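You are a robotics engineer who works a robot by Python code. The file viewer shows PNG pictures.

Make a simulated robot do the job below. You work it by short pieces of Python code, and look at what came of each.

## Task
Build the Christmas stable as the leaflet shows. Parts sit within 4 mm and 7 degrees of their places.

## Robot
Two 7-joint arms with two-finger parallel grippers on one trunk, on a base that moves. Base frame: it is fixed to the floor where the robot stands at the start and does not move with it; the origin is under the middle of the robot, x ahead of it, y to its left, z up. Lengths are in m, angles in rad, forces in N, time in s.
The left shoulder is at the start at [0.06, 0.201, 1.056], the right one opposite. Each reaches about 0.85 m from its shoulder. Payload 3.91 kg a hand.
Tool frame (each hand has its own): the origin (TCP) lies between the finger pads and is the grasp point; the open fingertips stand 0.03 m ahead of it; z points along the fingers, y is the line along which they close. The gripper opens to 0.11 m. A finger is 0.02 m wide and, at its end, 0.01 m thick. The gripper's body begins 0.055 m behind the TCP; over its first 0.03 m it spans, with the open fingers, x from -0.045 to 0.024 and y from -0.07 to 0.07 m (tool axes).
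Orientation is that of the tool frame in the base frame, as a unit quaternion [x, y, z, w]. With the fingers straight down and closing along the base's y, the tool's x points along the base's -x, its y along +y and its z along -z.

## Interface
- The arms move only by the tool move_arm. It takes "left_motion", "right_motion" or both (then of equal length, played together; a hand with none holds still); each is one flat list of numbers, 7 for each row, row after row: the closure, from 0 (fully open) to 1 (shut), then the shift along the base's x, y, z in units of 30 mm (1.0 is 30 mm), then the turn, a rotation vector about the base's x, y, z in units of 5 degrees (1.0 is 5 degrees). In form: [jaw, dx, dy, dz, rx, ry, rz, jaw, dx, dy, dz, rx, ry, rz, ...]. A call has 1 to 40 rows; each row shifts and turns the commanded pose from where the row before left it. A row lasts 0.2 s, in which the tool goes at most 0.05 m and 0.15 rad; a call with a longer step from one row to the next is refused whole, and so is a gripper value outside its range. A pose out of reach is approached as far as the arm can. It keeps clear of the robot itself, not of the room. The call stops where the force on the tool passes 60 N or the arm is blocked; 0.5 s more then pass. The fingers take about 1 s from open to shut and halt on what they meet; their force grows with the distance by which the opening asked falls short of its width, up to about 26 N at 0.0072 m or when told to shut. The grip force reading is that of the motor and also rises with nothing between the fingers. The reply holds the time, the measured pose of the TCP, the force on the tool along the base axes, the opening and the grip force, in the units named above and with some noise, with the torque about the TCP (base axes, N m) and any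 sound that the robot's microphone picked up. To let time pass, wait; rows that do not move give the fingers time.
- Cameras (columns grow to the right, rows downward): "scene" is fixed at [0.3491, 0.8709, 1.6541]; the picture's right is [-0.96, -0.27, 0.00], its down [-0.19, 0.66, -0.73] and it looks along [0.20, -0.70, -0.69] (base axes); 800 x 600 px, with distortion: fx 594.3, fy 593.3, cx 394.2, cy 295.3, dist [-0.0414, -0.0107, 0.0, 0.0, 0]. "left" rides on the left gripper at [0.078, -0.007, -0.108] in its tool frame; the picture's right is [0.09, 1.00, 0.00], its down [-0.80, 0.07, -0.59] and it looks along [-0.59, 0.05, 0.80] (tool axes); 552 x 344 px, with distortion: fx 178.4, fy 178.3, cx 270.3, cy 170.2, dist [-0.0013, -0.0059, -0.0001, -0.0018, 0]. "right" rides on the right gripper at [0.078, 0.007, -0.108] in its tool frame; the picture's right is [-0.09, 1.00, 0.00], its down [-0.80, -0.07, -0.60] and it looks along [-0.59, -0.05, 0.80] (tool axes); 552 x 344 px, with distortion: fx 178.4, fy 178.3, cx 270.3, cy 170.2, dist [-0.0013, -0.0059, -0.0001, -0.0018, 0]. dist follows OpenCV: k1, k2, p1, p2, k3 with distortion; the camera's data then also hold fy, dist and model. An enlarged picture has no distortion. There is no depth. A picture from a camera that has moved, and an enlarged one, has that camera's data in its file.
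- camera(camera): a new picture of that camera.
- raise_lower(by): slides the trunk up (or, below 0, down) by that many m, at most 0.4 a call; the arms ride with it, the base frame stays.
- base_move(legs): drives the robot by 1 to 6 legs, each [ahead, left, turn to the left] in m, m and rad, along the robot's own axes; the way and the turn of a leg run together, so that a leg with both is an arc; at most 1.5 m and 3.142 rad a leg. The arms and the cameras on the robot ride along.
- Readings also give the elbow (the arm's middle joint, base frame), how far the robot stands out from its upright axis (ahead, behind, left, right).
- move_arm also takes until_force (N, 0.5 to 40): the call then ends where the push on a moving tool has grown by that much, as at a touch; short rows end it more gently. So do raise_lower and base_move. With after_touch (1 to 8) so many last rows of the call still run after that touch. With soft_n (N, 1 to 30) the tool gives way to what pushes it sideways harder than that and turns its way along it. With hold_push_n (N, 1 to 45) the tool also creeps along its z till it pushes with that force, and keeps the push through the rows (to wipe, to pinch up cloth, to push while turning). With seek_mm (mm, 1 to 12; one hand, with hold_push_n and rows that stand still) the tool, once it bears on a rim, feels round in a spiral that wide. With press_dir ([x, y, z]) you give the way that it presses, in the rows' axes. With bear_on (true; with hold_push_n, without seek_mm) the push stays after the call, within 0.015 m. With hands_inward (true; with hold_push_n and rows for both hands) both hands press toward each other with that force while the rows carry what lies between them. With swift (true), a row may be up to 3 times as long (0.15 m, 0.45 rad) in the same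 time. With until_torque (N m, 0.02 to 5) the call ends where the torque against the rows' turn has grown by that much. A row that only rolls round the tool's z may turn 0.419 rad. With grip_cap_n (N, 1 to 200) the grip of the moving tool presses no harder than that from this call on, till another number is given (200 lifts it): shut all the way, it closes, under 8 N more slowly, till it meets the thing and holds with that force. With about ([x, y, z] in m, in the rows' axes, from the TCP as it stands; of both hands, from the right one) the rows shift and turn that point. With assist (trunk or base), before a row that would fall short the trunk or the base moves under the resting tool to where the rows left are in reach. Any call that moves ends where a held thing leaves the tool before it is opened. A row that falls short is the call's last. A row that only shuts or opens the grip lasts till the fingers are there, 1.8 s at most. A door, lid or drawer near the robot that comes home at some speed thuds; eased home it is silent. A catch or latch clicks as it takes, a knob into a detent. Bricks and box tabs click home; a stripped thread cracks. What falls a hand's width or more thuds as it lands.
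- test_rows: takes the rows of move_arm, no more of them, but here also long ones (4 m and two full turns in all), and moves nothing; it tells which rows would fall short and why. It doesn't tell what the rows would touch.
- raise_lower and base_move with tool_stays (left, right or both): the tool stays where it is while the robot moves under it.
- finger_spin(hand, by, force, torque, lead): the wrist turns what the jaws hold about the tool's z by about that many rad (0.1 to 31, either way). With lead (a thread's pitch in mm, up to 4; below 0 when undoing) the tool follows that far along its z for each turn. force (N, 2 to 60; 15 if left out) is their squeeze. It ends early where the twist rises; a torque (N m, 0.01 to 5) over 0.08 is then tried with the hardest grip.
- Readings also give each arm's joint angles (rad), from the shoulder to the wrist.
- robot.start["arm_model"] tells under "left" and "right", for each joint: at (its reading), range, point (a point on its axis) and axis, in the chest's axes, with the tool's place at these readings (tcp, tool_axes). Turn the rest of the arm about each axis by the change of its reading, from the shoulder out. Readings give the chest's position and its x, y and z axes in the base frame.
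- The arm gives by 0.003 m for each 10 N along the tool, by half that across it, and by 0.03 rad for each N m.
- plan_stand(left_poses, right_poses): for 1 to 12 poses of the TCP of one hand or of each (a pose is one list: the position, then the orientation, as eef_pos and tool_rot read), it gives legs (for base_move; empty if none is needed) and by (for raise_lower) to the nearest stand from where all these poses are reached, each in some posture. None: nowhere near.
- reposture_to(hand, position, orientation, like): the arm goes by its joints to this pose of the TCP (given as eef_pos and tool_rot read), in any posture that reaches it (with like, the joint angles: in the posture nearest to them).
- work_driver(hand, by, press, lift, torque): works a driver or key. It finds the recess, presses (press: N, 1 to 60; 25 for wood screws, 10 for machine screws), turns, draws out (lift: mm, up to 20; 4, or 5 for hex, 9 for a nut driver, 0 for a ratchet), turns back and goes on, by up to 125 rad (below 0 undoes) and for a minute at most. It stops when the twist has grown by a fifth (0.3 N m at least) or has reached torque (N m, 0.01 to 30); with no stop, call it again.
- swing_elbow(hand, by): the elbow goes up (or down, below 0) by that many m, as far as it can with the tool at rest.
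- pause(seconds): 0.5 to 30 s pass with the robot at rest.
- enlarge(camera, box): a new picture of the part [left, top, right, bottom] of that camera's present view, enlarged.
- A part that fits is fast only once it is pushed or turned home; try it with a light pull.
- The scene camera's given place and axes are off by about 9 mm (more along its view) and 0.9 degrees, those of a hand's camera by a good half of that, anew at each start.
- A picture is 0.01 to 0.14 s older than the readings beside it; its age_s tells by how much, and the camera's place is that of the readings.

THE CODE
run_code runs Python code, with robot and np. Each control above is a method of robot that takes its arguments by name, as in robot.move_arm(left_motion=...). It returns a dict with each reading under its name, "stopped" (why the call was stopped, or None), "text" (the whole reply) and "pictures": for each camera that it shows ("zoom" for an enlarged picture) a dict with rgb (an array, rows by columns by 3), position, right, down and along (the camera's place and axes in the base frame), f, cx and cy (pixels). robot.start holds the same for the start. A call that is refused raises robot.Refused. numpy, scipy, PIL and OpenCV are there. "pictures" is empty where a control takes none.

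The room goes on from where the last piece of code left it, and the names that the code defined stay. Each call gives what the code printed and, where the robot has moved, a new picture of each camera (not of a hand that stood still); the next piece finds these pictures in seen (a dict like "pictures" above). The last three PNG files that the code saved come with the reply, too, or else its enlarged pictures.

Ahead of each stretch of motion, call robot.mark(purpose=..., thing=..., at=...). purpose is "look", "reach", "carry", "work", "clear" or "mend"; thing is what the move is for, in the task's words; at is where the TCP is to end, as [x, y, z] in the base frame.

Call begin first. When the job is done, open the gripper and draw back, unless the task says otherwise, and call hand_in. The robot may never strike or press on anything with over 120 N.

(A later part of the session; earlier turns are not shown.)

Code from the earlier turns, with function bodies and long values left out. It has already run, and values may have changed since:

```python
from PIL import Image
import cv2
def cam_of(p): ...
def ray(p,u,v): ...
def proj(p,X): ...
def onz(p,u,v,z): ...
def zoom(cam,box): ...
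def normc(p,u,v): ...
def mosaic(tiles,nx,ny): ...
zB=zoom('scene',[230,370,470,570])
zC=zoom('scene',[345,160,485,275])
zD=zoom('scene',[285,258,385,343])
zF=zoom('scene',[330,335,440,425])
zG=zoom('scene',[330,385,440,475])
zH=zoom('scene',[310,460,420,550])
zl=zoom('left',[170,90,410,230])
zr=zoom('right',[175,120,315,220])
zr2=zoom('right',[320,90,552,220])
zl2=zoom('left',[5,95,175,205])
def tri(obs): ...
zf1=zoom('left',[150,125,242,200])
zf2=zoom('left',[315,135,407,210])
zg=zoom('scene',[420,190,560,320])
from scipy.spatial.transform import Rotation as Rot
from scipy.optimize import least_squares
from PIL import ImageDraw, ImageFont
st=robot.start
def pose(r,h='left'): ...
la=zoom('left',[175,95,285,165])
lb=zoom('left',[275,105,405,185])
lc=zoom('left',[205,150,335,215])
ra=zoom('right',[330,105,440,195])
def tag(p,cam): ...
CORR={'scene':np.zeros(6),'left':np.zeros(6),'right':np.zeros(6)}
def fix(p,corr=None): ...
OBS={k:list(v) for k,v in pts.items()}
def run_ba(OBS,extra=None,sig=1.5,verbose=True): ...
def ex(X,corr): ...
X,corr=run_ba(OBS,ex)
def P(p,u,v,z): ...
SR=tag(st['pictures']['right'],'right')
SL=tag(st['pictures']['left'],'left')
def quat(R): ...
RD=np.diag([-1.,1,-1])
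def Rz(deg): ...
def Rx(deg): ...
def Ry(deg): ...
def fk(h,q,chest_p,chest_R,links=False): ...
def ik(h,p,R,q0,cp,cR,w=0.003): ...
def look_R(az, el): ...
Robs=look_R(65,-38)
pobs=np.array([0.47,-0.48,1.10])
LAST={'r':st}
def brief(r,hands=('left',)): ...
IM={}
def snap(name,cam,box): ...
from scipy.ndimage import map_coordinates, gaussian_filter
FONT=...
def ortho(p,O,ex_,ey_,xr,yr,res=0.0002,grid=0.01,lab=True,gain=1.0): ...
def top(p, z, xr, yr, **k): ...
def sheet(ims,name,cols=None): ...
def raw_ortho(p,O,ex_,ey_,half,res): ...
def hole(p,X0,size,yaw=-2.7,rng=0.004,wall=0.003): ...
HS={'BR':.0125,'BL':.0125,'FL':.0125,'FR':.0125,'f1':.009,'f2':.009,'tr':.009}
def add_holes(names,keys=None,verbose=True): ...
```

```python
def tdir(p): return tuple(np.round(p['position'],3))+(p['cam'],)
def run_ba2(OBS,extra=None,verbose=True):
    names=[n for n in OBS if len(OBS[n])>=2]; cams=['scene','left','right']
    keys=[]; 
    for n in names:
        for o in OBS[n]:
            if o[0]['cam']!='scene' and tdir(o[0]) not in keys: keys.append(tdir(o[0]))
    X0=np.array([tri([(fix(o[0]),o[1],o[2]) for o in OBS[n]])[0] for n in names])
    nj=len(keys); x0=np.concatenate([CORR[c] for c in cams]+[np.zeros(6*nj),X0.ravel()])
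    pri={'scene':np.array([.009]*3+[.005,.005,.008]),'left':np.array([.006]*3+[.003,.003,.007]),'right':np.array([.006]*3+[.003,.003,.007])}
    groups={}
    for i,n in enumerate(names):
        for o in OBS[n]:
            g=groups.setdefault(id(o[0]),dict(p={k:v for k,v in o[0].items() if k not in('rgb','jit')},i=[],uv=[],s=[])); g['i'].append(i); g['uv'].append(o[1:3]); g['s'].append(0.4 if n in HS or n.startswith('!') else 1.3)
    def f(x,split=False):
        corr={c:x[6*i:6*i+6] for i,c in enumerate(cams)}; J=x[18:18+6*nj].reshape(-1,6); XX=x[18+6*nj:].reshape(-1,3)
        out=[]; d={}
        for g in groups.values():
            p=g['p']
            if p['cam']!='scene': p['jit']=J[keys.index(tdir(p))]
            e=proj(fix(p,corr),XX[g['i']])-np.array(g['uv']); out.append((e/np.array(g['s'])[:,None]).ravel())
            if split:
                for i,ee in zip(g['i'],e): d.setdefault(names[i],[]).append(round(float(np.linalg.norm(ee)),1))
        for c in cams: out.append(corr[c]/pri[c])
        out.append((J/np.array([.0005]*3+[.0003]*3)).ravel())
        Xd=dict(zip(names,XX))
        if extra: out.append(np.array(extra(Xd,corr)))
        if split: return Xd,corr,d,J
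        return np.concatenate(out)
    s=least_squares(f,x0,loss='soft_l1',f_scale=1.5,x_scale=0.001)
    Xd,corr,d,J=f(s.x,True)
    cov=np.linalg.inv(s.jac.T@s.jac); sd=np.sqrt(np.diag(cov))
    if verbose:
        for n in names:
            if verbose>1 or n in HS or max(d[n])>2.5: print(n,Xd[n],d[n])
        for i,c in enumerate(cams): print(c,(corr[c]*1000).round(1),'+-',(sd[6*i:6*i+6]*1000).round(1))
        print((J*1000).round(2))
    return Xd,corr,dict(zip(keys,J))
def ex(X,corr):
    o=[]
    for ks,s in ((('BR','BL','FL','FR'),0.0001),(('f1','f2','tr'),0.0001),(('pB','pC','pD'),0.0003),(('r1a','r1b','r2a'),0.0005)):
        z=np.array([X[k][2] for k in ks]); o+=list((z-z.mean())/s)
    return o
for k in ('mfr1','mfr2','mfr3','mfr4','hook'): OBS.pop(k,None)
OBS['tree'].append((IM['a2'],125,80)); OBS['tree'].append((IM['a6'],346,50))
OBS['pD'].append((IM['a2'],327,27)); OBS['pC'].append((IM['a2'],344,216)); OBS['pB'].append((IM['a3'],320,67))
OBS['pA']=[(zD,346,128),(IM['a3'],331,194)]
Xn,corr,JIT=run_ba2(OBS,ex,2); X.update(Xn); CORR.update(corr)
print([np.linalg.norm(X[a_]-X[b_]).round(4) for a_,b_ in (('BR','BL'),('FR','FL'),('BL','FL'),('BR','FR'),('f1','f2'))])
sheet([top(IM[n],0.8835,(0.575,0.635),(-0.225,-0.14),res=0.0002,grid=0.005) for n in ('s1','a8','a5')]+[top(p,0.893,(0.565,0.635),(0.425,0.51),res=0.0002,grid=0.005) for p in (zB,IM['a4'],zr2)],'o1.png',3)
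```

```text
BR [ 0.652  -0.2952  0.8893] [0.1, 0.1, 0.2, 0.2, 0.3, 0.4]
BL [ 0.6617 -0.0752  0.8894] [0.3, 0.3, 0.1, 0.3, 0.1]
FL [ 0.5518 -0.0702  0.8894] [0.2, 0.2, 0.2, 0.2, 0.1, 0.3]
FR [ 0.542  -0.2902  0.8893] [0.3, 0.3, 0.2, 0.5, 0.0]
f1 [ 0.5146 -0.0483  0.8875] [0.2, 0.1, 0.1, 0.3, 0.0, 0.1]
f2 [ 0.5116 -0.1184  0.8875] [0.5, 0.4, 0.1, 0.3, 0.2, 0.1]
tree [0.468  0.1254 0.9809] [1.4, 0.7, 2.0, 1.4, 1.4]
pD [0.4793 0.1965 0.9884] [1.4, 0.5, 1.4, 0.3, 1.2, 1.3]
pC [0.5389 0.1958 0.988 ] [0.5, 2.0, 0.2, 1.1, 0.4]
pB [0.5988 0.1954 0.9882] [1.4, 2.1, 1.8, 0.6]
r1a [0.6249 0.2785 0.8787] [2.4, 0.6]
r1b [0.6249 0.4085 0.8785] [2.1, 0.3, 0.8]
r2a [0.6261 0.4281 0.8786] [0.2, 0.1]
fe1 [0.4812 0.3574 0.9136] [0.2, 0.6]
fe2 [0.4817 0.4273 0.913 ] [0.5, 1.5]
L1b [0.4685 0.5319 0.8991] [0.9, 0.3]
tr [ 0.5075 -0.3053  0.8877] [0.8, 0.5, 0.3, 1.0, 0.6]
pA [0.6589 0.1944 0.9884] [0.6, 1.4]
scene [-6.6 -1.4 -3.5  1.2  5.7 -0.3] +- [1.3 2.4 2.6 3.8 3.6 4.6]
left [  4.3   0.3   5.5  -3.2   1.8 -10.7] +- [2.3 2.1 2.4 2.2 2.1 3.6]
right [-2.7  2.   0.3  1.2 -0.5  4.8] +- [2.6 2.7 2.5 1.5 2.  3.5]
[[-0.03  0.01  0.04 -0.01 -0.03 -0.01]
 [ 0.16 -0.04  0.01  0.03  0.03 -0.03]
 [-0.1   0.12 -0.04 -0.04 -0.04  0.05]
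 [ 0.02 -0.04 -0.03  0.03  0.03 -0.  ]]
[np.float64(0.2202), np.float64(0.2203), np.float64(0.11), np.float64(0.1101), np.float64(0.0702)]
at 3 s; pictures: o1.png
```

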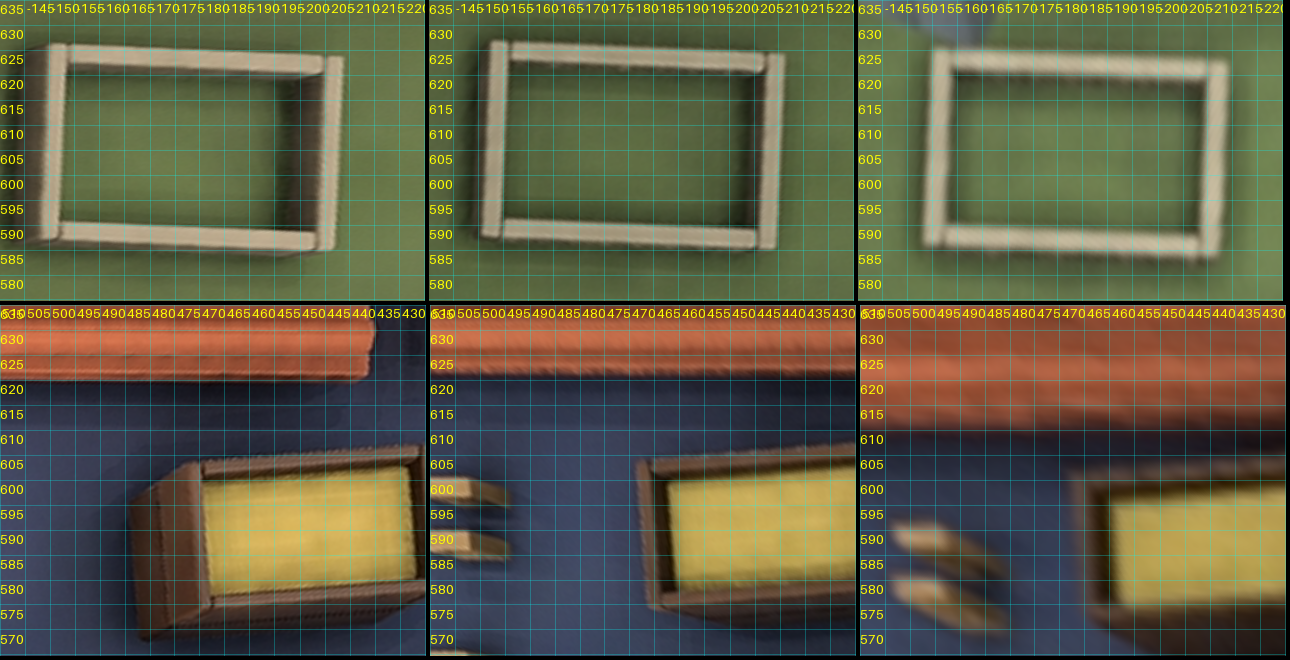

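```python
from scipy.spatial.transform import Slerp
JAW={'left':0.0,'right':0.0}
def jaw_of(w): return float(np.clip(1-w/0.11,0,1))
def path(h,wps,v=0.2,w=0.6,tau=0.4,start=None):
    """wps: (pos,R or None,opening or None[,speed]); returns sampled poses"""
    p,R=start or pose(LAST['r'],h); j=JAW[h]
    T=[0.];Ps=[p];Rs=[R];Js=[j]
    for wp in wps:
        p2=np.array(wp[0],float) if wp[0] is not None else p; R2=wp[1] if wp[1] is not None else R
        j2=j if len(wp)<3 or wp[2] is None else jaw_of(wp[2]); vv=wp[3] if len(wp)>3 else v
        T.append(T[-1]+max(np.linalg.norm(p2-p)/vv,Rot.from_matrix(R2@R.T).magnitude()/w,1e-3))
        p,R,j=p2,R2,j2; Ps.append(p);Rs.append(R);Js.append(j)
    return dict(T=np.array(T),P=np.array(Ps),R=Rot.from_matrix(np.array(Rs)),J=np.array(Js),tau=tau)
def rows_of(pt,n=None):
    T=pt['T']; tau=pt['tau']; tot=T[-1]+tau
    n=n or max(1,int(np.ceil(tot/0.2-1e-6))); sl=Slerp(T,pt['R'])
    pp=pt['P'][0]; Rp=pt['R'][0]; out=[]
    for k in range(1,n+1):
        t=tot*k/n; ts=np.clip(np.linspace(t-tau,t,21),0,T[-1])
        p=np.array([np.interp(ts,T,pt['P'][:,i]).mean() for i in range(3)]); R=sl(ts).mean(); j=np.interp(min(t,T[-1]),T,pt['J'])
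        out.append([j,*((p-pp)/0.03),*((R*Rp.inv()).as_rotvec()/np.radians(5))]); pp,Rp=p,R
    return np.array(out)
def nrows(pt): return max(1,int(np.ceil((pt['T'][-1]+pt['tau'])/0.2-1e-6)))
def send(rows,quiet=False,**kw):
    r=robot.move_arm(**{h+'_motion':[float(x) for x in np.ravel(v_)] for h,v_ in rows.items()},**kw)
    for h,v_ in rows.items(): JAW[h]=float(np.array(v_).reshape(-1,7)[-1,0])
    LAST['r']=r
    if not quiet: brief(r,tuple(rows))
    return r
def go(left=None,right=None,v=0.2,w=0.6,tau=0.4,test=False,quiet=False,**kw):
    pts_={h:path(h,x,v,w,tau) for h,x in (('left',left),('right',right)) if x}
    n=max(nrows(p) for p in pts_.values()); rows={h:rows_of(p,n) for h,p in pts_.items()}
    if test:
        print(n,robot.test_rows(**{h+'_motion':[float(x) for x in np.ravel(v_)] for h,v_ in rows.items()})['text']); return
    return send(rows,quiet,**kw)
def D(yaw): return Rz(yaw)@RD
Lw=[([0.59,0.40,1.09],D(0),0.085),([0.591,0.446,1.0],D(4.3),0.075)]
Rw=[(pobs,Robs,None)]
go(Lw,Rw,test=True)
robot.mark(purpose='reach',thing='manger',at=[0.591,0.446,1.0])
r=go(Lw,Rw)
```

```text
17 every row is in reach
t=8.4 stopped=None
 left p=[0.5906 0.448  0.9995] rpy=[0.24 0.22 3.9 ] F=[-0.2, 0.9, -0.3] T=[0.0, 0.0, 0.0] w=0.075 g=0.0
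 right p=[ 0.4714 -0.479   1.1016] rpy=[ -0.09 -51.88  64.81] F=[0.3, 0.6, 0.3] T=[-0.01, -0.03, 0.03] w=0.1099 g=0.1 | left joints allow a turn about the tool's z of: [2.618, -4.363] | right joints allow a turn about the tool's z of: [5.236, -1.92]
at 8 s; pictures: scene, right, left
```

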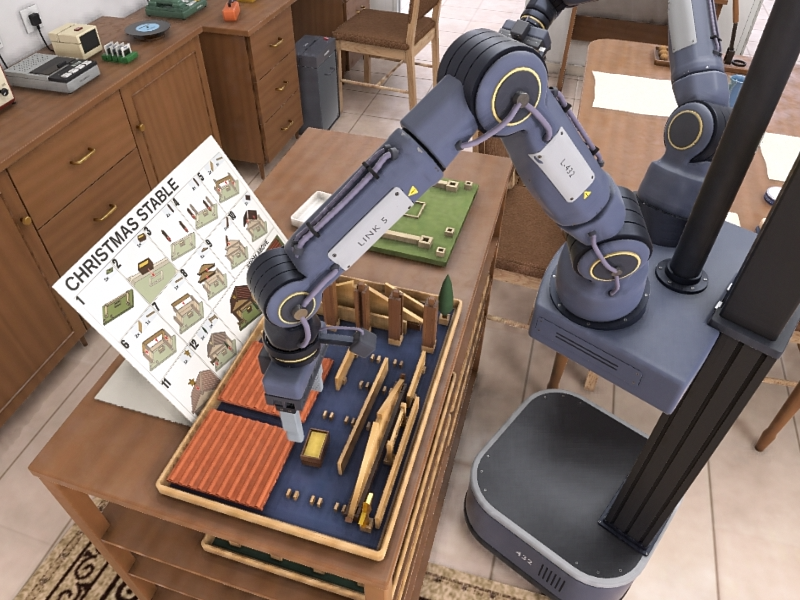

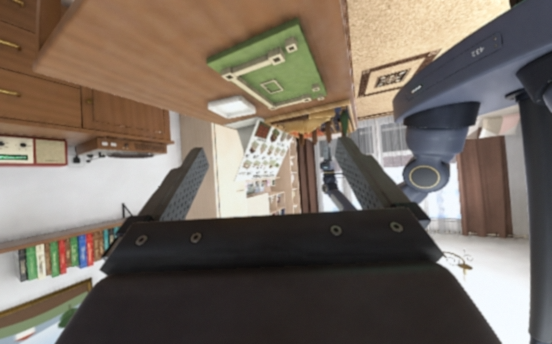

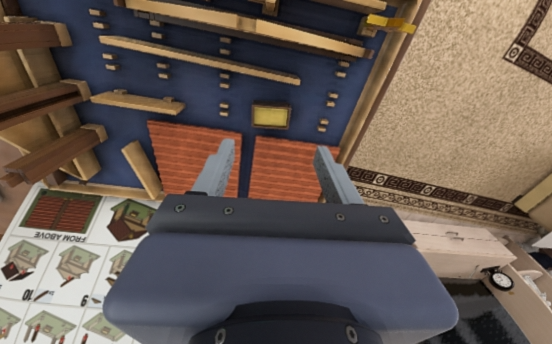

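```python
snap('b1','left',[195,85,345,180]); snap('b2','right',[205,15,335,112]); snap('b3','left',[85,0,245,125])
def toolpose(p):
    """tool pose implied by a hand picture (4 decimals)"""
    Rc=np.stack([p['right'],p['down'],p['along']],1); U,_,Vt=np.linalg.svd(Rc); Rc=U@Vt
    Rm,tm=MOUNT[p['cam']]; R=Rc@Rm.T; return p['position']-R@tm,R
print(IM['b1']['position'],seen['left']['position'],seen['left']['along'],IM['b1']['along'])
for rr,pp in ((st,SL),(LAST['r'],LAST['r']['pictures']['left']),(LAST['r'],seen['left'])):
    p,R=pose(rr); print(R.T@(pp['position']-p),R.T@pp['right'],R.T@pp['down'],R.T@pp['along'])
```

```text
[0.5136 0.4355 1.1063] [0.5136 0.4355 1.1063] [ 0.5833  0.0953 -0.8066] [ 0.5833  0.0953 -0.8066]
Traceback (most recent call last):
  File "code27", line 8, in <module>
    for rr,pp in ((st,SL),(LAST['r'],LAST['r']['pictures']['left']),(LAST['r'],seen['left'])):
                                     ~~~~~~~~~~~~~~~~~~~~~^^^^^^^^
KeyError: 'left'
at 8 s; pictures: 055_zoom.png, 056_zoom.png, 057_zoom.png
```

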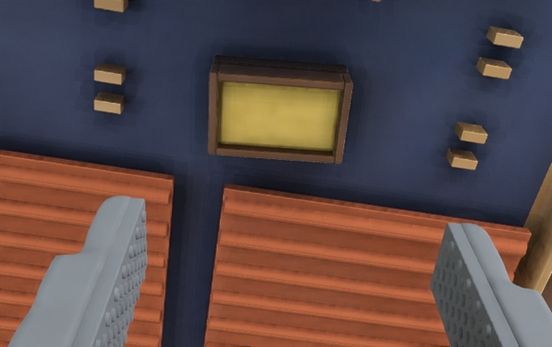

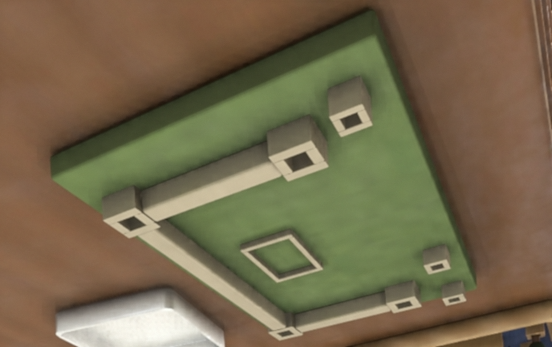

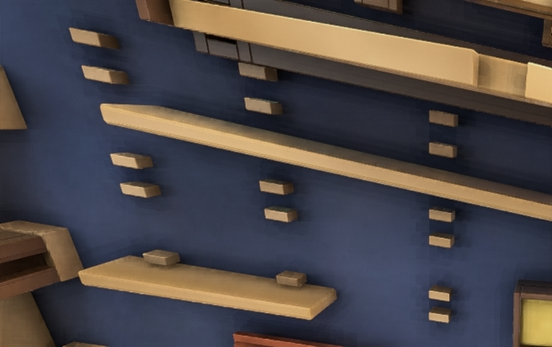

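```python
for rr,pp in ((st,SL),(LAST['r'],seen['left'])):
    p,R=pose(rr); print(R.T@(pp['position']-p),R.T@pp['right'],R.T@pp['down'],R.T@pp['along'])
for rr,pp in ((st,SR),(LAST['r'],seen['right'])):
    p,R=pose(rr,'right'); print(R.T@(pp['position']-p),R.T@pp['right'],R.T@pp['down'],R.T@pp['along'])
snap('b4','left',[0,15,150,190]); snap('b5','left',[230,0,430,100]); snap('b6','right',[250,85,370,150])
print(LAST['r']['text'])
```

```text
[ 0.0772 -0.0061 -0.1089] [0.088  0.9961 0.0008] [-0.8001  0.0712 -0.5956] [-0.5935  0.0518  0.8032]
[ 0.0781 -0.0068 -0.1065] [0.0904 0.9959 0.002 ] [-0.8011  0.0739 -0.5939] [-0.5915  0.0521  0.8045]
[ 0.0778  0.0077 -0.1097] [-0.0882  0.9961 -0.0002] [-0.8003 -0.071  -0.5954] [-0.5931 -0.0524  0.8034]
[ 0.0785  0.0081 -0.1075] [-0.0885  0.9961 -0.0023] [-0.8002 -0.0725 -0.5953] [-0.5932 -0.0509  0.8035]
time: 8.4
left_eef_pos: [0.5906, 0.448, 0.9995]
left_tool_rot: [-0.034, 0.999, 0.002, -0.002]
left_wrist_force: [-0.2, 0.9, -0.3]
left_wrist_torque: [0.0, 0.0, 0.0]
left_gripper_width: 0.075
left_grip_force: 0.0
left_joint angles: [0.737, 0.421, -0.524, 1.485, 0.091, 0.96, -0.721]
left_elbow: [0.4084, 0.2693, 1.3845]
right_eef_pos: [0.4714, -0.479, 1.1016]
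right_tool_rot: [-0.482, 0.76, 0.234, 0.37]
right_wrist_force: [0.3, 0.6, 0.3]
right_wrist_torque: [-0.01, -0.03, 0.03]
right_gripper_width: 0.1099
right_grip_force: 0.1
right_joint angles: [0.443, 0.637, 0.162, 1.271, 0.436, 1.426, -1.977]
right_elbow: [0.1578, -0.4634, 1.3509]
left joints allow a turn about the tool's z of: [2.618, -4.363]
right joints allow a turn about the tool's z of: [5.236, -1.92]
trunk travel left (down, up): [-0.57, 0.02]
robot x, y, heading: [0.0953, -0.0226, -0.435]
stands out: [0.601, 0.287, 0.694, 0.479]
chest position: [0.0986, -0.0244, 1.126]
chest axes: [[0.9073, -0.4204, -0.0032], [0.4204, 0.9073, 0.0012], [0.0024, -0.0025, 1.0]]
at 8 s; pictures: 058_zoom.png, 059_zoom.png, 060_zoom.png
```

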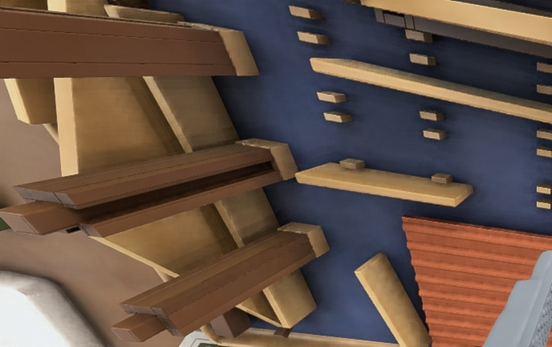

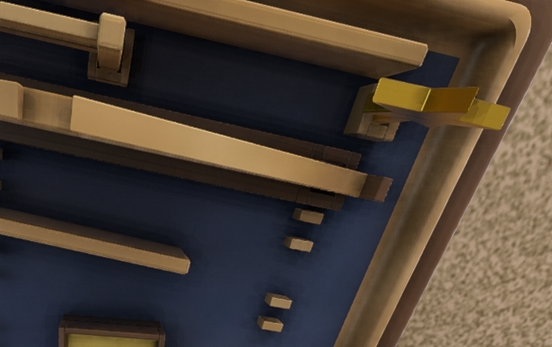

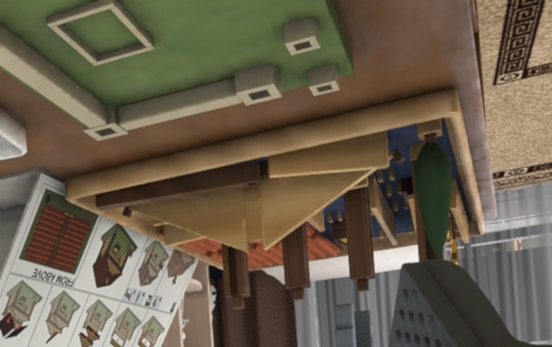

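```python
def mk_mount(sg):
    al=np.array([-0.593,sg*0.0522,0.8035]); al/=np.linalg.norm(al); rt=np.array([sg*0.0522,0.593,0]); rt/=np.linalg.norm(rt)
    return np.stack([rt,np.cross(al,rt),al],1),np.array([0.078,-sg*0.0069,-0.108])
MOUNT={'left':mk_mount(1),'right':mk_mount(-1)}
def show_tool(p):
    t,R=toolpose(p); print('tool',t,Rot.from_matrix(R@RD.T).as_euler('xyz',degrees=True).round(2))
show_tool(IM['b1']); show_tool(SL); show_tool(IM['a1'])
add_holes(['b2'])
I=IM
OBS['r1b']+=[(I['b1'],174,175),(I['a4'],227,199)]; OBS['r2a']+=[(I['b1'],226,187),(I['a4'],258,186)]
OBS['r1a']+=[(I['b4'],403,217),(I['a4'],38,265),(I['a3'],413,17)]
OBS['g1']=[(zH,56,250),(I['b1'],462,161),(I['b5'],272,326),(I['a4'],415,88)]
OBS['g2']=[(zH,105,264),(I['b1'],472,134),(I['b5'],281,303),(I['a4'],422,66)]
OBS['g3']=[(zH,214,296),(I['b1'],495,68),(I['b5'],301,245)]
OBS['g4']=[(zF,321,138),(I['b3'],136,189),(I['a2'],382,222)]
OBS['g5']=[(zF,360,148),(I['b3'],127,159),(I['a2'],380,198)]
OBS['g6']=[(zF,509,182),(I['b3'],87,35),(I['a2'],375,104)]
OBS['g7']=[(zF,243,316),(I['b3'],279,214),(I['a2'],502,176),(I['a4'],76,159)]
OBS['g8']=[(zG,47,193),(I['b3'],439,295),(I['b1'],108,75),(I['a4'],186,156)]
def ex(X,corr):
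    o=[]
    for ks,s in ((('BR','BL','FL','FR'),0.0001),(('f1','f2','tr'),0.0001),(('pA','pB','pC','pD'),0.0003),(('r1a','r1b','r2a'),0.0005),([f'g{i}' for i in range(1,9)],0.0002)):
        z=np.array([X[k][2] for k in ks]); o+=list((z-z.mean())/s)
    return o
Xn,corr,JIT=run_ba2(OBS,ex,2); X.update(Xn); CORR.update(corr)
sheet([top(p,0.891,(0.565,0.62),(0.41,0.485),res=0.00015,grid=0.005) for p in (zB,IM['a4'],IM['b1'])],'o1.png',3)
```

```text
tool [0.5903 0.4481 0.9979] [0.12 0.31 4.06]
tool [0.3917 0.2701 1.1655] [-0.04  0.08  0.02]
tool [0.5642 0.0584 1.2365] [  0.07   0.15 -24.8 ]
b2 BR [-0.23  3.91] [12.2 12.1] 0.94
b2 BL [-1.94  4.21] [12.1 12.1] 0.89
b2 FL [-2.59  5.  ] [12.3 12. ] 0.88
b2 FR [-1.3   4.53] [12.5 12.3] 0.95
b2 f1 [-3.01  5.01] [8.8 8.3] 0.88
b2 f2 [-2.74  5.09] [8.7 8.4] 0.89
BR [ 0.65   -0.2947  0.889 ] [0.6, 0.3, 0.6, 0.2, 0.3, 0.5, 0.4]
BL [ 0.6589 -0.0748  0.889 ] [0.3, 0.3, 0.2, 0.3, 0.1, 0.1]
FL [ 0.549  -0.0702  0.889 ] [0.1, 0.2, 0.2, 0.2, 0.1, 0.2, 0.2]
FR [ 0.54   -0.2901  0.889 ] [0.3, 0.2, 0.2, 0.3, 0.2, 0.2]
f1 [ 0.5118 -0.0485  0.8873] [0.5, 0.1, 0.3, 0.4, 0.1, 0.3, 0.1]
f2 [ 0.5089 -0.1186  0.8872] [0.7, 0.1, 0.1, 0.4, 0.0, 0.3, 0.2]
tree [0.4647 0.1249 0.9805] [1.0, 2.0, 1.3, 0.8, 1.7]
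pD [0.4758 0.1962 0.9883] [1.2, 0.8, 2.1, 1.6, 0.8, 1.8]
pC [0.5355 0.1958 0.9879] [0.6, 3.0, 0.4, 0.7, 0.3]
pB [0.5954 0.1957 0.9881] [1.3, 1.8, 1.5, 0.6]
r1a [0.6204 0.2799 0.8798] [2.4, 1.5, 0.1, 0.5, 0.3]
r1b [0.6204 0.4087 0.8789] [3.2, 0.2, 1.5, 3.7, 3.5]
r2a [0.621  0.429  0.8796] [1.2, 1.7, 0.9, 1.0]
fe1 [0.4773 0.3573 0.9135] [0.1, 0.3]
fe2 [0.4775 0.4272 0.9132] [0.4, 1.2]
L1b [0.464  0.5318 0.8997] [1.6, 0.5]
tr [ 0.5056 -0.3054  0.8874] [0.8, 0.7, 0.1, 1.3, 0.4]
pA [0.6554 0.1949 0.9881] [0.5, 1.2]
g1 [0.564  0.5168 0.8751] [62.3, 88.2, 13.9, 11.0]
g2 [0.5531 0.516  0.8751] [62.2, 91.7, 17.5, 13.7]
g3 [0.5269 0.5198 0.8753] [108.7, 1.0, 5.2]
g4 [0.5607 0.2489 0.8754] [1.3, 2.4, 1.8]
g5 [0.5499 0.2491 0.8754] [0.7, 2.1, 1.8]
g6 [0.5099 0.2493 0.8755] [2.5, 3.0, 1.4]
g7 [0.5613 0.3091 0.8755] [1.5, 0.6, 3.2, 1.5]
g8 [0.5857 0.3811 0.8755] [1.9, 1.5, 3.2, 0.5]
scene [-6.7 -2.8 -6.1  5.8  6.5 -0.2] +- [1.2 1.7 1.4 2.2 2.3 2.1]
left [  7.7   3.5   2.6  -4.7   0.9 -12.7] +- [1.8 1.3 1.4 1.1 1.8 1.1]
right [-7.2  3.6 -1.3 -0.1 -4.7  4. ] +- [1.5 1.7 1.4 1.  1.7 1.2]
[[ 0.36  0.21  0.3  -0.12  0.14  0.01]
 [ 0.45  0.22 -0.33 -0.75  0.5  -0.13]
 [-0.09  0.05  0.01  0.1  -0.34 -0.38]
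 [-0.12 -0.16 -0.03  0.11 -0.09  0.09]
 [ 0.05 -0.01 -0.4   0.13  0.03 -0.11]
 [-0.26 -0.21  0.32  0.22 -0.16  1.38]]
at 8 s; pictures: o1.png
```

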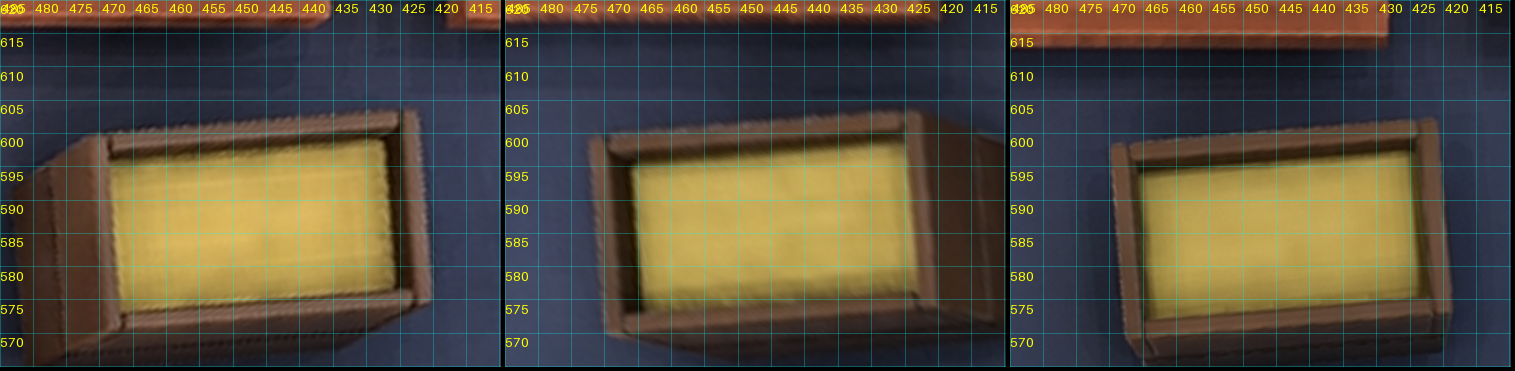

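```python
OBS['g1']=[(zH,56,250),(I['b1'],495,68),(I['b5'],301,245)]
OBS['g2']=[(zH,105,264),(I['b1'],506,37),(I['b5'],310,217)]
OBS['g3']=[(zB,221,361),(I['b1'],462,161),(I['b5'],272,326),(I['a4'],415,88)]
for k in ('r1a','r1b','r2a'): OBS.pop(k)
add_holes(['b2'],verbose=False)
def ex(X,corr):
    o=[]
    for ks,s in ((('BR','BL','FL','FR'),0.0001),(('f1','f2','tr'),0.0001),(('pA','pB','pC','pD'),0.0003),([f'g{i}' for i in range(1,9)],0.0002)):
        z=np.array([X[k][2] for k in ks]); o+=list((z-z.mean())/s)
    return o
Xn,corr,JIT=run_ba2(OBS,ex,2); X.update(Xn); CORR.update(corr)
def intool(p,u,v,axis,val):
    """point in the tool frame on the plane coordinate[axis]=val"""
    q=fix({k:v_ for k,v_ in p.items() if k!='jit'}); t,R=toolpose(p); o=R.T@(q['position']-t); d=R.T@ray(q,u,v)
    return o+d*(val-o[axis])/d[axis]
print('finger tips', intool(zf1,361,60,1,-0.055),intool(zf1,369,140,1,-0.055),intool(zf2,158,60,1,0.055),intool(zf2,131,132,1,0.055))
print(intool(I['b1'],143,200,1,-0.0375),intool(I['b1'],147,262,1,-0.0375),intool(I['b1'],449,225,1,0.0375),intool(I['b1'],431,283,1,0.0375))
sheet([top(p,0.8905,(0.565,0.62),(0.41,0.485),res=0.00015,grid=0.005) for p in (zB,IM['a4'],IM['b1'])],'o1.png',3)
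```

```text
BR [ 0.6502 -0.2947  0.8893] [0.1, 0.3, 0.4, 0.0, 0.2, 0.3, 0.4]
BL [ 0.6587 -0.0746  0.8894] [0.3, 0.5, 0.1, 0.1, 0.3, 0.2]
FL [ 0.5487 -0.0702  0.8895] [0.3, 0.3, 0.3, 0.2, 0.2, 0.3, 0.2]
FR [ 0.5401 -0.2904  0.8893] [0.1, 0.2, 0.1, 0.2, 0.1, 0.2]
f1 [ 0.5113 -0.0485  0.888 ] [0.6, 0.0, 0.1, 0.3, 0.3, 0.4, 0.1]
f2 [ 0.5086 -0.1185  0.8879] [0.6, 0.2, 0.0, 0.3, 0.2, 0.5, 0.1]
tree [0.4639 0.1247 0.981 ] [1.2, 1.7, 1.7, 0.5, 1.8]
pD [0.4748 0.196  0.9886] [1.0, 0.7, 1.4, 1.2, 0.7, 1.8]
pC [0.5345 0.1958 0.9882] [0.4, 2.3, 0.3, 0.6, 0.4]
pB [0.5945 0.1957 0.9883] [1.4, 1.8, 1.5, 0.7]
fe1 [0.4757 0.357  0.9134] [0.5, 1.3]
fe2 [0.4758 0.427  0.9127] [0.7, 2.4]
L1b [0.462  0.5317 0.8989] [0.1, 0.0]
tr [ 0.5055 -0.3044  0.8888] [0.9, 0.4, 0.2, 0.4, 0.2, 1.4]
pA [0.6546 0.1952 0.9884] [0.6, 1.4]
g1 [0.5599 0.5206 0.8762] [1.5, 2.7, 83.5]
g2 [0.5488 0.5206 0.8762] [0.9, 2.8, 88.0]
g3 [0.5955 0.5208 0.8761] [3.9, 69.5, 0.9, 0.8]
g4 [0.5597 0.2491 0.8762] [0.9, 1.9, 1.7]
g5 [0.5488 0.2493 0.8761] [0.6, 0.7, 1.4]
g6 [0.509  0.2495 0.8762] [1.3, 1.2, 0.2]
g7 [0.5602 0.309  0.8762] [1.1, 0.3, 1.2, 1.2]
g8 [0.5844 0.3811 0.8762] [0.3, 0.3, 0.8, 1.2]
scene [-7.3 -4.2 -8.9  8.3  5.8 -2.5] +- [1.1 1.7 1.4 2.2 2.3 2.1]
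left [  6.3   3.7   1.2  -4.9  -0.1 -13.3] +- [1.9 1.3 1.4 1.1 1.8 1.2]
right [-9.4  5.5 -1.4 -1.  -5.5  3.5] +- [1.5 1.8 1.4 1.  1.7 1.3]
[[ 0.28  0.3   0.15 -0.14  0.2  -0.1 ]
 [ 0.36  0.38  0.1  -0.93  0.43 -0.21]
 [-0.09 -0.07  0.19  0.11 -0.16 -0.27]
 [-0.14 -0.07 -0.04  0.06 -0.09  0.1 ]
 [ 0.17 -0.12 -0.17  0.15 -0.03 -0.  ]
 [-0.25 -0.22 -0.29  0.31 -0.27  1.4 ]]
finger tips [ 0.0111 -0.055   0.0263] [-0.0068 -0.055   0.026 ] [0.0113 0.055  0.0253] [-0.0068  0.055   0.0262]
[ 0.0126 -0.0375  0.0228] [-0.0065 -0.0375  0.0255] [0.0121 0.0375 0.0233] [-0.0061  0.0375  0.0247]
at 8 s; pictures: o1.png
```

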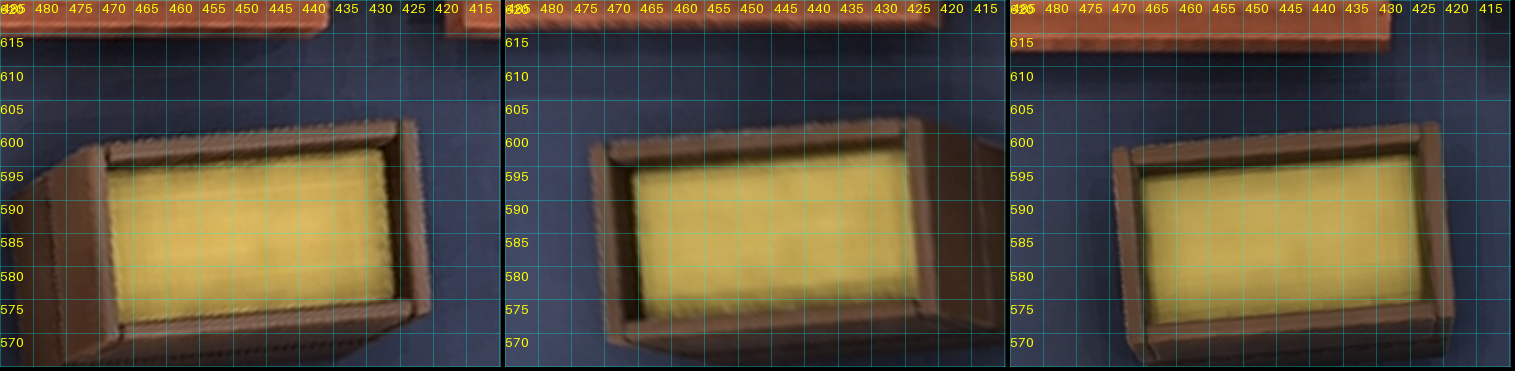

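```python
for k in ('g1','g2','g3'):
    print(k,[(o[1:],proj(fix(o[0]),X[k]).round(0).tolist()) for o in OBS[k]])
sheet([top(p,0.876,(0.5,0.62),(0.49,0.55),res=0.0003,grid=0.01) for p in (zB,zH,IM['a4'],IM['b1'],IM['b5'])],'o1.png')
```

```text
g1 [((56, 250), [57.0, 250.0]), ((495, 68), [497.0, 71.0]), ((301, 245), [273.0, 325.0])]
g2 [((105, 264), [106.0, 264.0]), ((506, 37), [509.0, 39.0]), ((310, 217), [281.0, 302.0])]
g3 [((221, 361), [221.0, 360.0]), ((462, 161), [466.0, 162.0]), ((272, 326), [249.0, 393.0]), ((415, 88), [414.0, 88.0])]
at 8 s; pictures: o1.png
```

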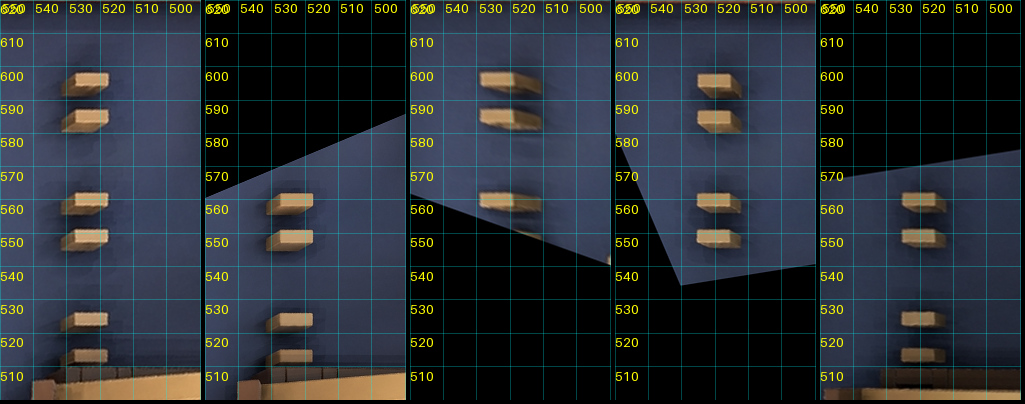

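```python
OBS['g1']=[(zH,56,250),(I['b1'],495,68),(I['b5'],272,326)]
OBS['g2']=[(zH,105,264),(I['b1'],506,37),(I['b5'],281,303)]
OBS['g3']=[(zB,221,361),(I['b1'],465,161),(I['a4'],415,88)]
def fingerview(p,w,name,res=0.0001):
    t,R=toolpose(p); ims=[]
    for sg in (-1,1):
        ims.append(ortho(p,t+R[:,1]*sg*w/2,R[:,0],R[:,2],(-0.02,0.02),(0.04,-0.01),res=res,grid=0.005,gain=1.3))
    return ims
ims=fingerview(zf1,0.1101,'')[:1]+fingerview(zf2,0.1101,'')[1:]+fingerview(I['b1'],0.075,'')
sheet(ims,'o1.png')
```

```text
at 8 s; pictures: o1.png
```

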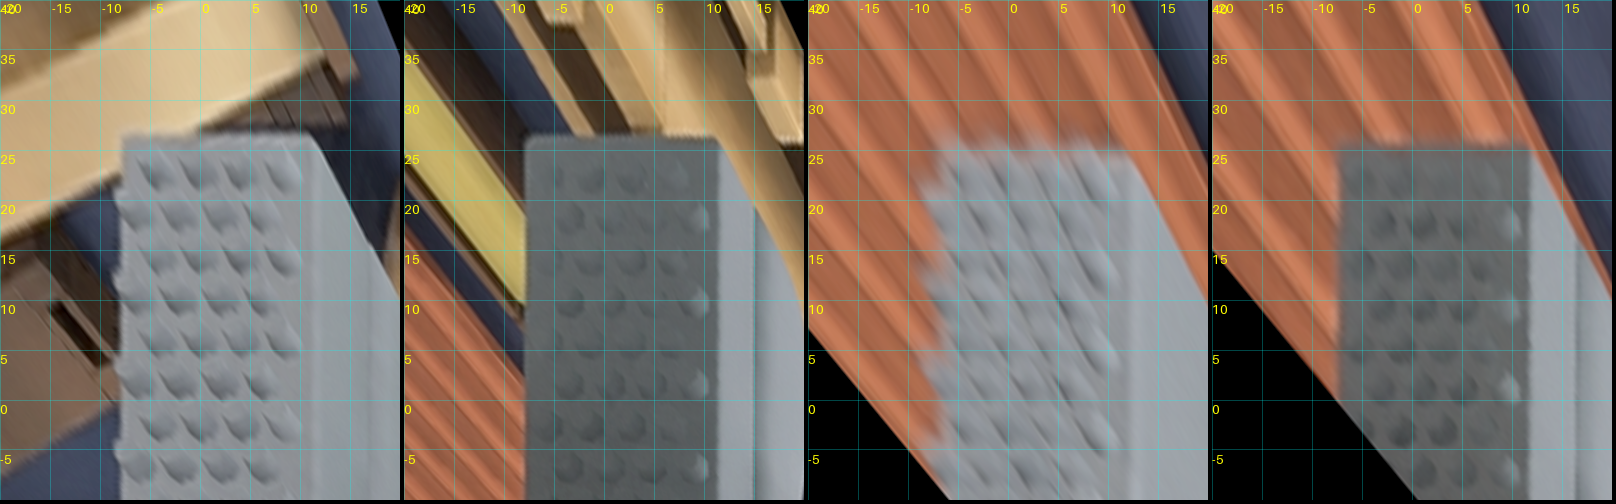

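```python
FING=[]
for p,w,sg,xs,zz in ((zf1,.1101,-1,(-8,11.6),26.6),(zf2,.1101,1,(-7.9,11.4),26.5),(I['b1'],.075,-1,(-7.6,12.1),25.8),(I['b1'],.075,1,(-7.5,11.8),26)):
    t,R=toolpose(p)
    for sx,x in zip((-1,1),xs): FING.append((p,w,sg,sx,proj(fix(p),t+R@np.array([x/1000,sg*w/2,zz/1000]))))
START_KEYS={tdir(SL),tdir(SR)}
def run_ba3(OBS,extra=None,verbose=1,sj=(.0007,.0004)):
    names=[n for n in OBS if len(OBS[n])>=2]; cams=['scene','left','right']
    keys=[]
    for n in names:
        for o in OBS[n]:
            if o[0]['cam']!='scene' and tdir(o[0]) not in keys: keys.append(tdir(o[0]))
    X0=np.array([X[n] if n in X else tri([(fix(o[0]),o[1],o[2]) for o in OBS[n]])[0] for n in names])
    nj=len(keys); NE=6; x0=np.concatenate([CORR[c] for c in cams]+[[0,0,0,.0005,.029,.0098],np.zeros(6*nj),X0.ravel()]); b=18+NE
    pri={'scene':np.array([.009]*3+[.005,.005,.008]),'left':np.array([.006]*3+[.003,.003,.007]),'right':np.array([.006]*3+[.003,.003,.007])}
    groups={}
    for i,n in enumerate(names):
        for o in OBS[n]:
            g=groups.setdefault(id(o[0]),dict(p={k:v for k,v in o[0].items() if k not in('rgb','jit')},i=[],uv=[],s=[],key=tdir(o[0]))); g['i'].append(i); g['uv'].append(o[1:3]); g['s'].append(0.4 if n in HS or n.startswith('!') else 1.3)
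    FG=[({k:v for k,v in p.items() if k not in('rgb','jit')},toolpose(p),w,sg,sx,uv) for p,w,sg,sx,uv in FING]
    def f(x,split=False):
        corr={c:x[6*i:6*i+6] for i,c in enumerate(cams)}; E=x[18:b]; J=x[b:b+6*nj].reshape(-1,6).copy(); XX=x[b+6*nj:].reshape(-1,3)
        out=[(J/np.array([sj[0]]*3+[sj[1]]*3)).ravel()]; d={}
        for i,k in enumerate(keys):
            if k in START_KEYS: J[i]+=np.array([0,0,E[2],E[0]-E[2]*k[1],E[1]+E[2]*k[0],0])
        for g in groups.values():
            p=g['p']
            if p['cam']!='scene': p['jit']=J[keys.index(g['key'])]
            e=proj(fix(p,corr),XX[g['i']])-np.array(g['uv']); out.append((e/np.array(g['s'])[:,None]).ravel())
            if split:
                for i,ee in zip(g['i'],e): d.setdefault(names[i],[]).append(round(float(np.linalg.norm(ee)),1))
        fe=[proj(fix(p,corr),t+R@np.array([sx*E[5],sg*(w/2+E[3]),E[4]]))-uv for p,(t,R),w,sg,sx,uv in FG]
        out.append(np.ravel(fe)/0.7)
        for c in cams: out.append(corr[c]/pri[c])
        out.append((E-[0,0,0,.0005,.03,.01])/[.002,.002,.003,.0004,.002,.0004])
        Xd=dict(zip(names,XX))
        if extra: out.append(np.array(extra(Xd,corr)))
        if split: return Xd,corr,d,J,E,fe
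        return np.concatenate(out)
    s=least_squares(f,x0,loss='soft_l1',f_scale=2,x_scale=0.001,max_nfev=30)
    Xd,corr,d,J,E,fe=f(s.x,True)
    cov=np.linalg.inv(s.jac.T@s.jac); sd=np.sqrt(np.diag(cov))
    if verbose:
        for i,n in enumerate(names):
            if verbose>1 or n in HS or max(d[n])>2.5: print(n,Xd[n],(sd[b+6*nj+3*i:][:3]*1000).round(1),d[n])
        for i,c in enumerate(cams): print(c,(corr[c]*1000).round(1),'+-',(sd[6*i:6*i+6]*1000).round(1))
        print('E',(E*1000).round(2),'fing',np.abs(fe).max().round(1))
        for k,j in zip(keys,J): print(k[3],np.array(k[:3]),(j*1000).round(2))
    X.update(Xd); CORR.update(corr)
    JIT.clear(); JIT.update(zip(keys,J))
_fix=fix
def fix(p,corr=None):
    if corr is None and p['cam']!='scene' and 'jit' not in p and tdir(p) in JIT: p=dict(p,jit=JIT[tdir(p)])
    return _fix(p,corr)
run_ba3(OBS,ex,1)
sheet([top(p,0.891,(0.565,0.62),(0.41,0.485),res=0.00015,grid=0.005) for p in (zB,IM['a4'],IM['b1'])],'o1.png',3)
```

```text
BR [ 0.651  -0.2964  0.8911] [0.7 0.9 1.1] [0.2, 0.3, 0.3, 0.1, 0.2, 0.4, 0.4]
BL [ 0.6597 -0.0756  0.8912] [0.6 0.6 1.1] [0.4, 0.5, 0.1, 0.1, 0.3, 0.1]
FL [ 0.5493 -0.071   0.8912] [0.5 0.6 1.1] [0.3, 0.3, 0.2, 0.2, 0.2, 0.3, 0.2]
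FR [ 0.5407 -0.2919  0.8911] [0.6 0.9 1.1] [0.1, 0.2, 0.1, 0.2, 0.1, 0.3]
f1 [ 0.5119 -0.0492  0.8898] [0.5 0.5 1.1] [0.6, 0.1, 0.0, 0.3, 0.3, 0.4, 0.1]
f2 [ 0.5092 -0.1195  0.8897] [0.5 0.6 1.1] [0.7, 0.3, 0.1, 0.3, 0.3, 0.5, 0.2]
tr [ 0.506  -0.306   0.8904] [0.6 0.9 1.1] [0.8, 0.4, 0.2, 0.4, 0.2, 1.6]
scene [-6.6 -4.3 -7.7  7.7  4.8 -5.3] +- [1.1 1.3 1.2 1.5 1.4 2.1]
left [  4.9   3.3   1.3  -5.1   1.7 -15.2] +- [1.6 1.2 0.8 0.2 1.  1.2]
right [-9.2  5.  -0.9 -2.2 -2.9  1.5] +- [1.4 1.4 1.2 0.9 1.4 1.2]
E [-1.58  0.75  0.35  0.76 25.89  9.91] fing 0.9
right [ 0.289 -0.082  1.291] [ 0.09  0.01  0.31 -1.34  0.84 -0.14]
left [0.314 0.263 1.274] [ 0.5   0.21  0.1  -1.96  0.9  -0.2 ]
left [0.491 0.085 1.345] [-0.07  0.12  0.   -0.05 -0.04 -0.29]
right [ 0.324 -0.219  1.36 ] [ 0.05  0.11  0.12 -0.05  0.09  0.15]
right [ 0.407 -0.596  1.106] [ 0.21 -0.1  -0.07  0.04 -0.1  -0.15]
left [0.514 0.436 1.106] [-0.15 -0.2  -0.01  0.16  0.    1.01]
at 8 s; pictures: o1.png
```

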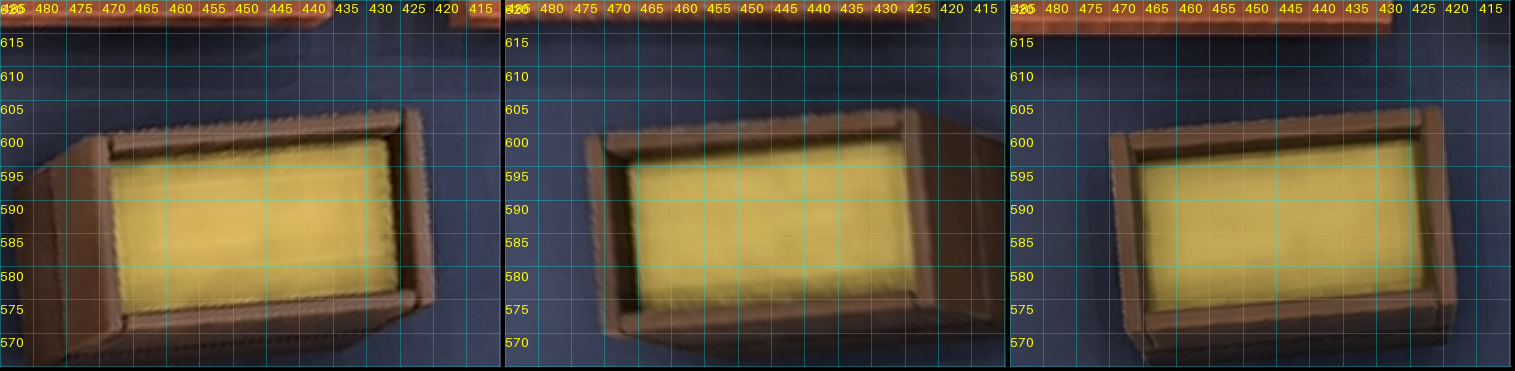

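```python
A=[];B=[]
for i in range(5):
    r=robot.pause(seconds=0.5); p=tag(robot.camera(camera='left')['pictures']['left'],'left')
    t,R=toolpose(p); A.append(list(r['left_eef_pos'])+list(Rot.from_matrix(pose(r)[1]@RD.T).as_euler('xyz',degrees=True))); B.append(list(t)+list(Rot.from_matrix(R@RD.T).as_euler('xyz',degrees=True)))
print(np.array(A)); print(np.array(B)); LAST['r']=r
```

```text
[[0.5907 0.4483 0.9996 0.2372 0.2211 4.0135]
 [0.5907 0.4483 0.9996 0.2372 0.2211 4.0135]
 [0.5907 0.4483 0.9996 0.2372 0.2211 4.0135]
 [0.5907 0.4483 0.9996 0.2372 0.2211 4.0135]
 [0.5907 0.4483 0.9996 0.2372 0.2211 4.0135]]
[[0.5904 0.4484 0.998  0.1166 0.3012 4.0617]
 [0.5904 0.4484 0.998  0.1167 0.3035 4.0648]
 [0.5904 0.4484 0.998  0.1149 0.3013 4.0668]
 [0.5904 0.4484 0.998  0.1149 0.3013 4.0668]
 [0.5904 0.4484 0.998  0.1166 0.3012 4.0645]]
at 11 s; pictures: scene
```

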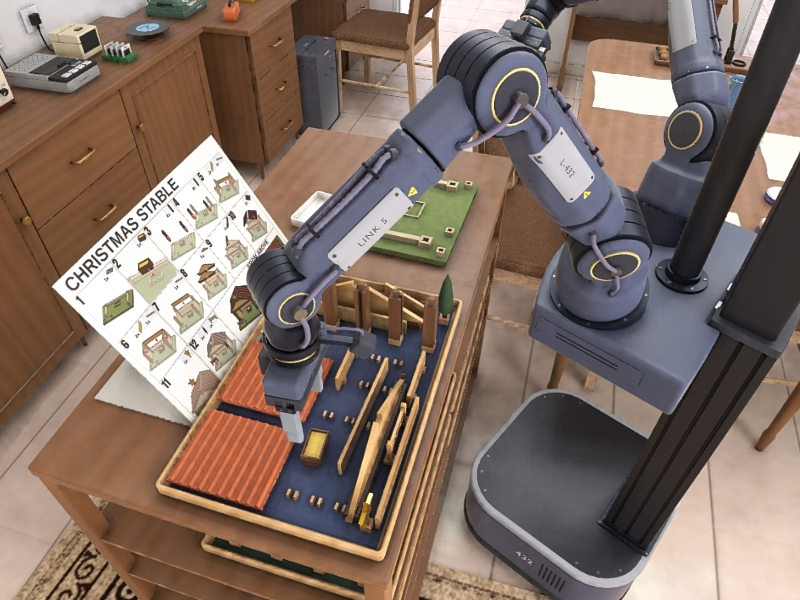

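```python
def fk_r(r,h='left'):
    return fk(h,r[h+'_joint angles'],np.array(r['chest position']),np.array(r['chest axes']).T)
print(fk_r(LAST['r'])[0],fk_r(st)[0])
def snap(name,cam,box):
    p=tag(zoom(cam,box),cam); IM[name]=p
    if cam!='scene': p['read']=np.array(LAST['r'][cam+'_eef_pos'])
    return p
for p in (zl,zl2,zf1,zf2,la,lb,lc,SL): p['read']=np.array(st['left_eef_pos'])
for p in (zr,zr2,ra,SR): p['read']=np.array(st['right_eef_pos'])
for n in ('a1','a2','a3','a4','a7','a8'): I[n]['read']=np.array([0.5632,0.0578,1.2363])
for n in ('a5','a6'): I[n]['read']=np.array([0.3907,-0.2589,1.2514])
for n in ('b1','b3','b4','b5'): I[n]['read']=np.array([0.5906,0.448,0.9995])
for n in ('b2','b6'): I[n]['read']=np.array([0.4714,-0.479,1.1016])
def grip(w=0.0,h='left',n=1,**kw):
    return send({h:np.array([[jaw_of(w),0,0,0,0,0,0]]*n)},**kw)
robot.mark(purpose='reach',thing='manger',at=[0.587,0.4455,0.909])
r=go([([0.5872,0.4455,0.94],D(4.3),0.068),([0.5872,0.4455,0.909],None,0.066,0.08)],v=0.15)
r=grip(0.0)
```

```text
[0.5886 0.4476 1.0001] [0.3894 0.2702 1.1661]
t=12.7 stopped=None
 left p=[0.5903 0.447  0.9185] rpy=[ 1.24 -0.51  4.47] F=[0.1, -2.2, 18.7] T=[0.58, -0.07, -0.03] w=0.0661 g=0.1 | left joints allow a turn about the tool's z of: [2.967, -4.363]
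t=13.9 stopped=None
 left p=[0.5905 0.4443 0.9183] rpy=[-0.03 -0.8   4.59] F=[1.0, -2.7, 23.6] T=[-0.06, -0.01, -0.01] w=0.0 g=20.3 | left joints allow a turn about the tool's z of: [2.967, -4.363]
at 14 s; pictures: scene, left
```

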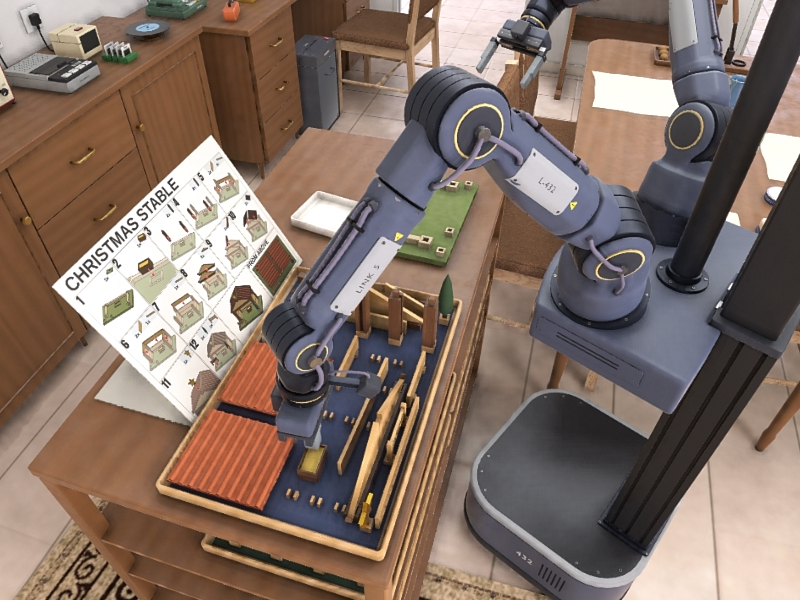

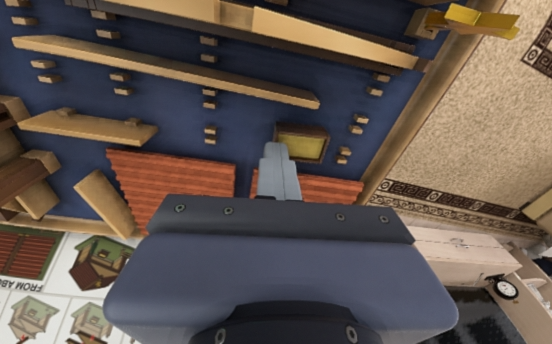

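```python
snap('c1','left',[235,100,375,190]); snap('c2','scene',[260,400,370,500])
show_tool(I['c1'])
print(LAST['r']['text'])
```

```text
tool [0.5881 0.4448 0.9176] [-0.23 -0.53  4.71]
time: 13.9
left_eef_pos: [0.5905, 0.4443, 0.9183]
left_tool_rot: [-0.04, 0.999, 0.0, 0.007]
left_wrist_force: [1.0, -2.7, 23.6]
left_mean force: [-0.11, 1.87, 21.29]
left_wrist_torque: [-0.06, -0.01, -0.01]
left_gripper_width: 0.0
left_grip_force: 20.3
left_joint angles: [0.827, 0.571, -0.461, 1.531, 0.182, 0.759, -0.78]
left_elbow: [0.4446, 0.2874, 1.35]
right_eef_pos: [0.4705, -0.4782, 1.1007]
right_tool_rot: [-0.482, 0.759, 0.234, 0.37]
right_wrist_force: [0.7, -0.1, 0.0]
right_mean force: [0.42, 0.18, 0.15]
right_wrist_torque: [-0.01, -0.02, 0.05]
right_gripper_width: 0.1099
right_grip_force: 0.0
right_joint angles: [0.44, 0.639, 0.162, 1.271, 0.436, 1.424, -1.974]
right_elbow: [0.1609, -0.4647, 1.351]
left joints allow a turn about the tool's z of: [2.967, -4.363]
trunk travel left (down, up): [-0.57, 0.02]
robot x, y, heading: [0.0953, -0.0226, -0.435]
stands out: [0.6, 0.287, 0.69, 0.479]
chest position: [0.099, -0.0246, 1.1261]
chest axes: [[0.9071, -0.421, -0.0025], [0.421, 0.9071, 0.0027], [0.0011, -0.0036, 1.0]]
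at 14 s; pictures: 075_zoom.png, 076_zoom.png
```

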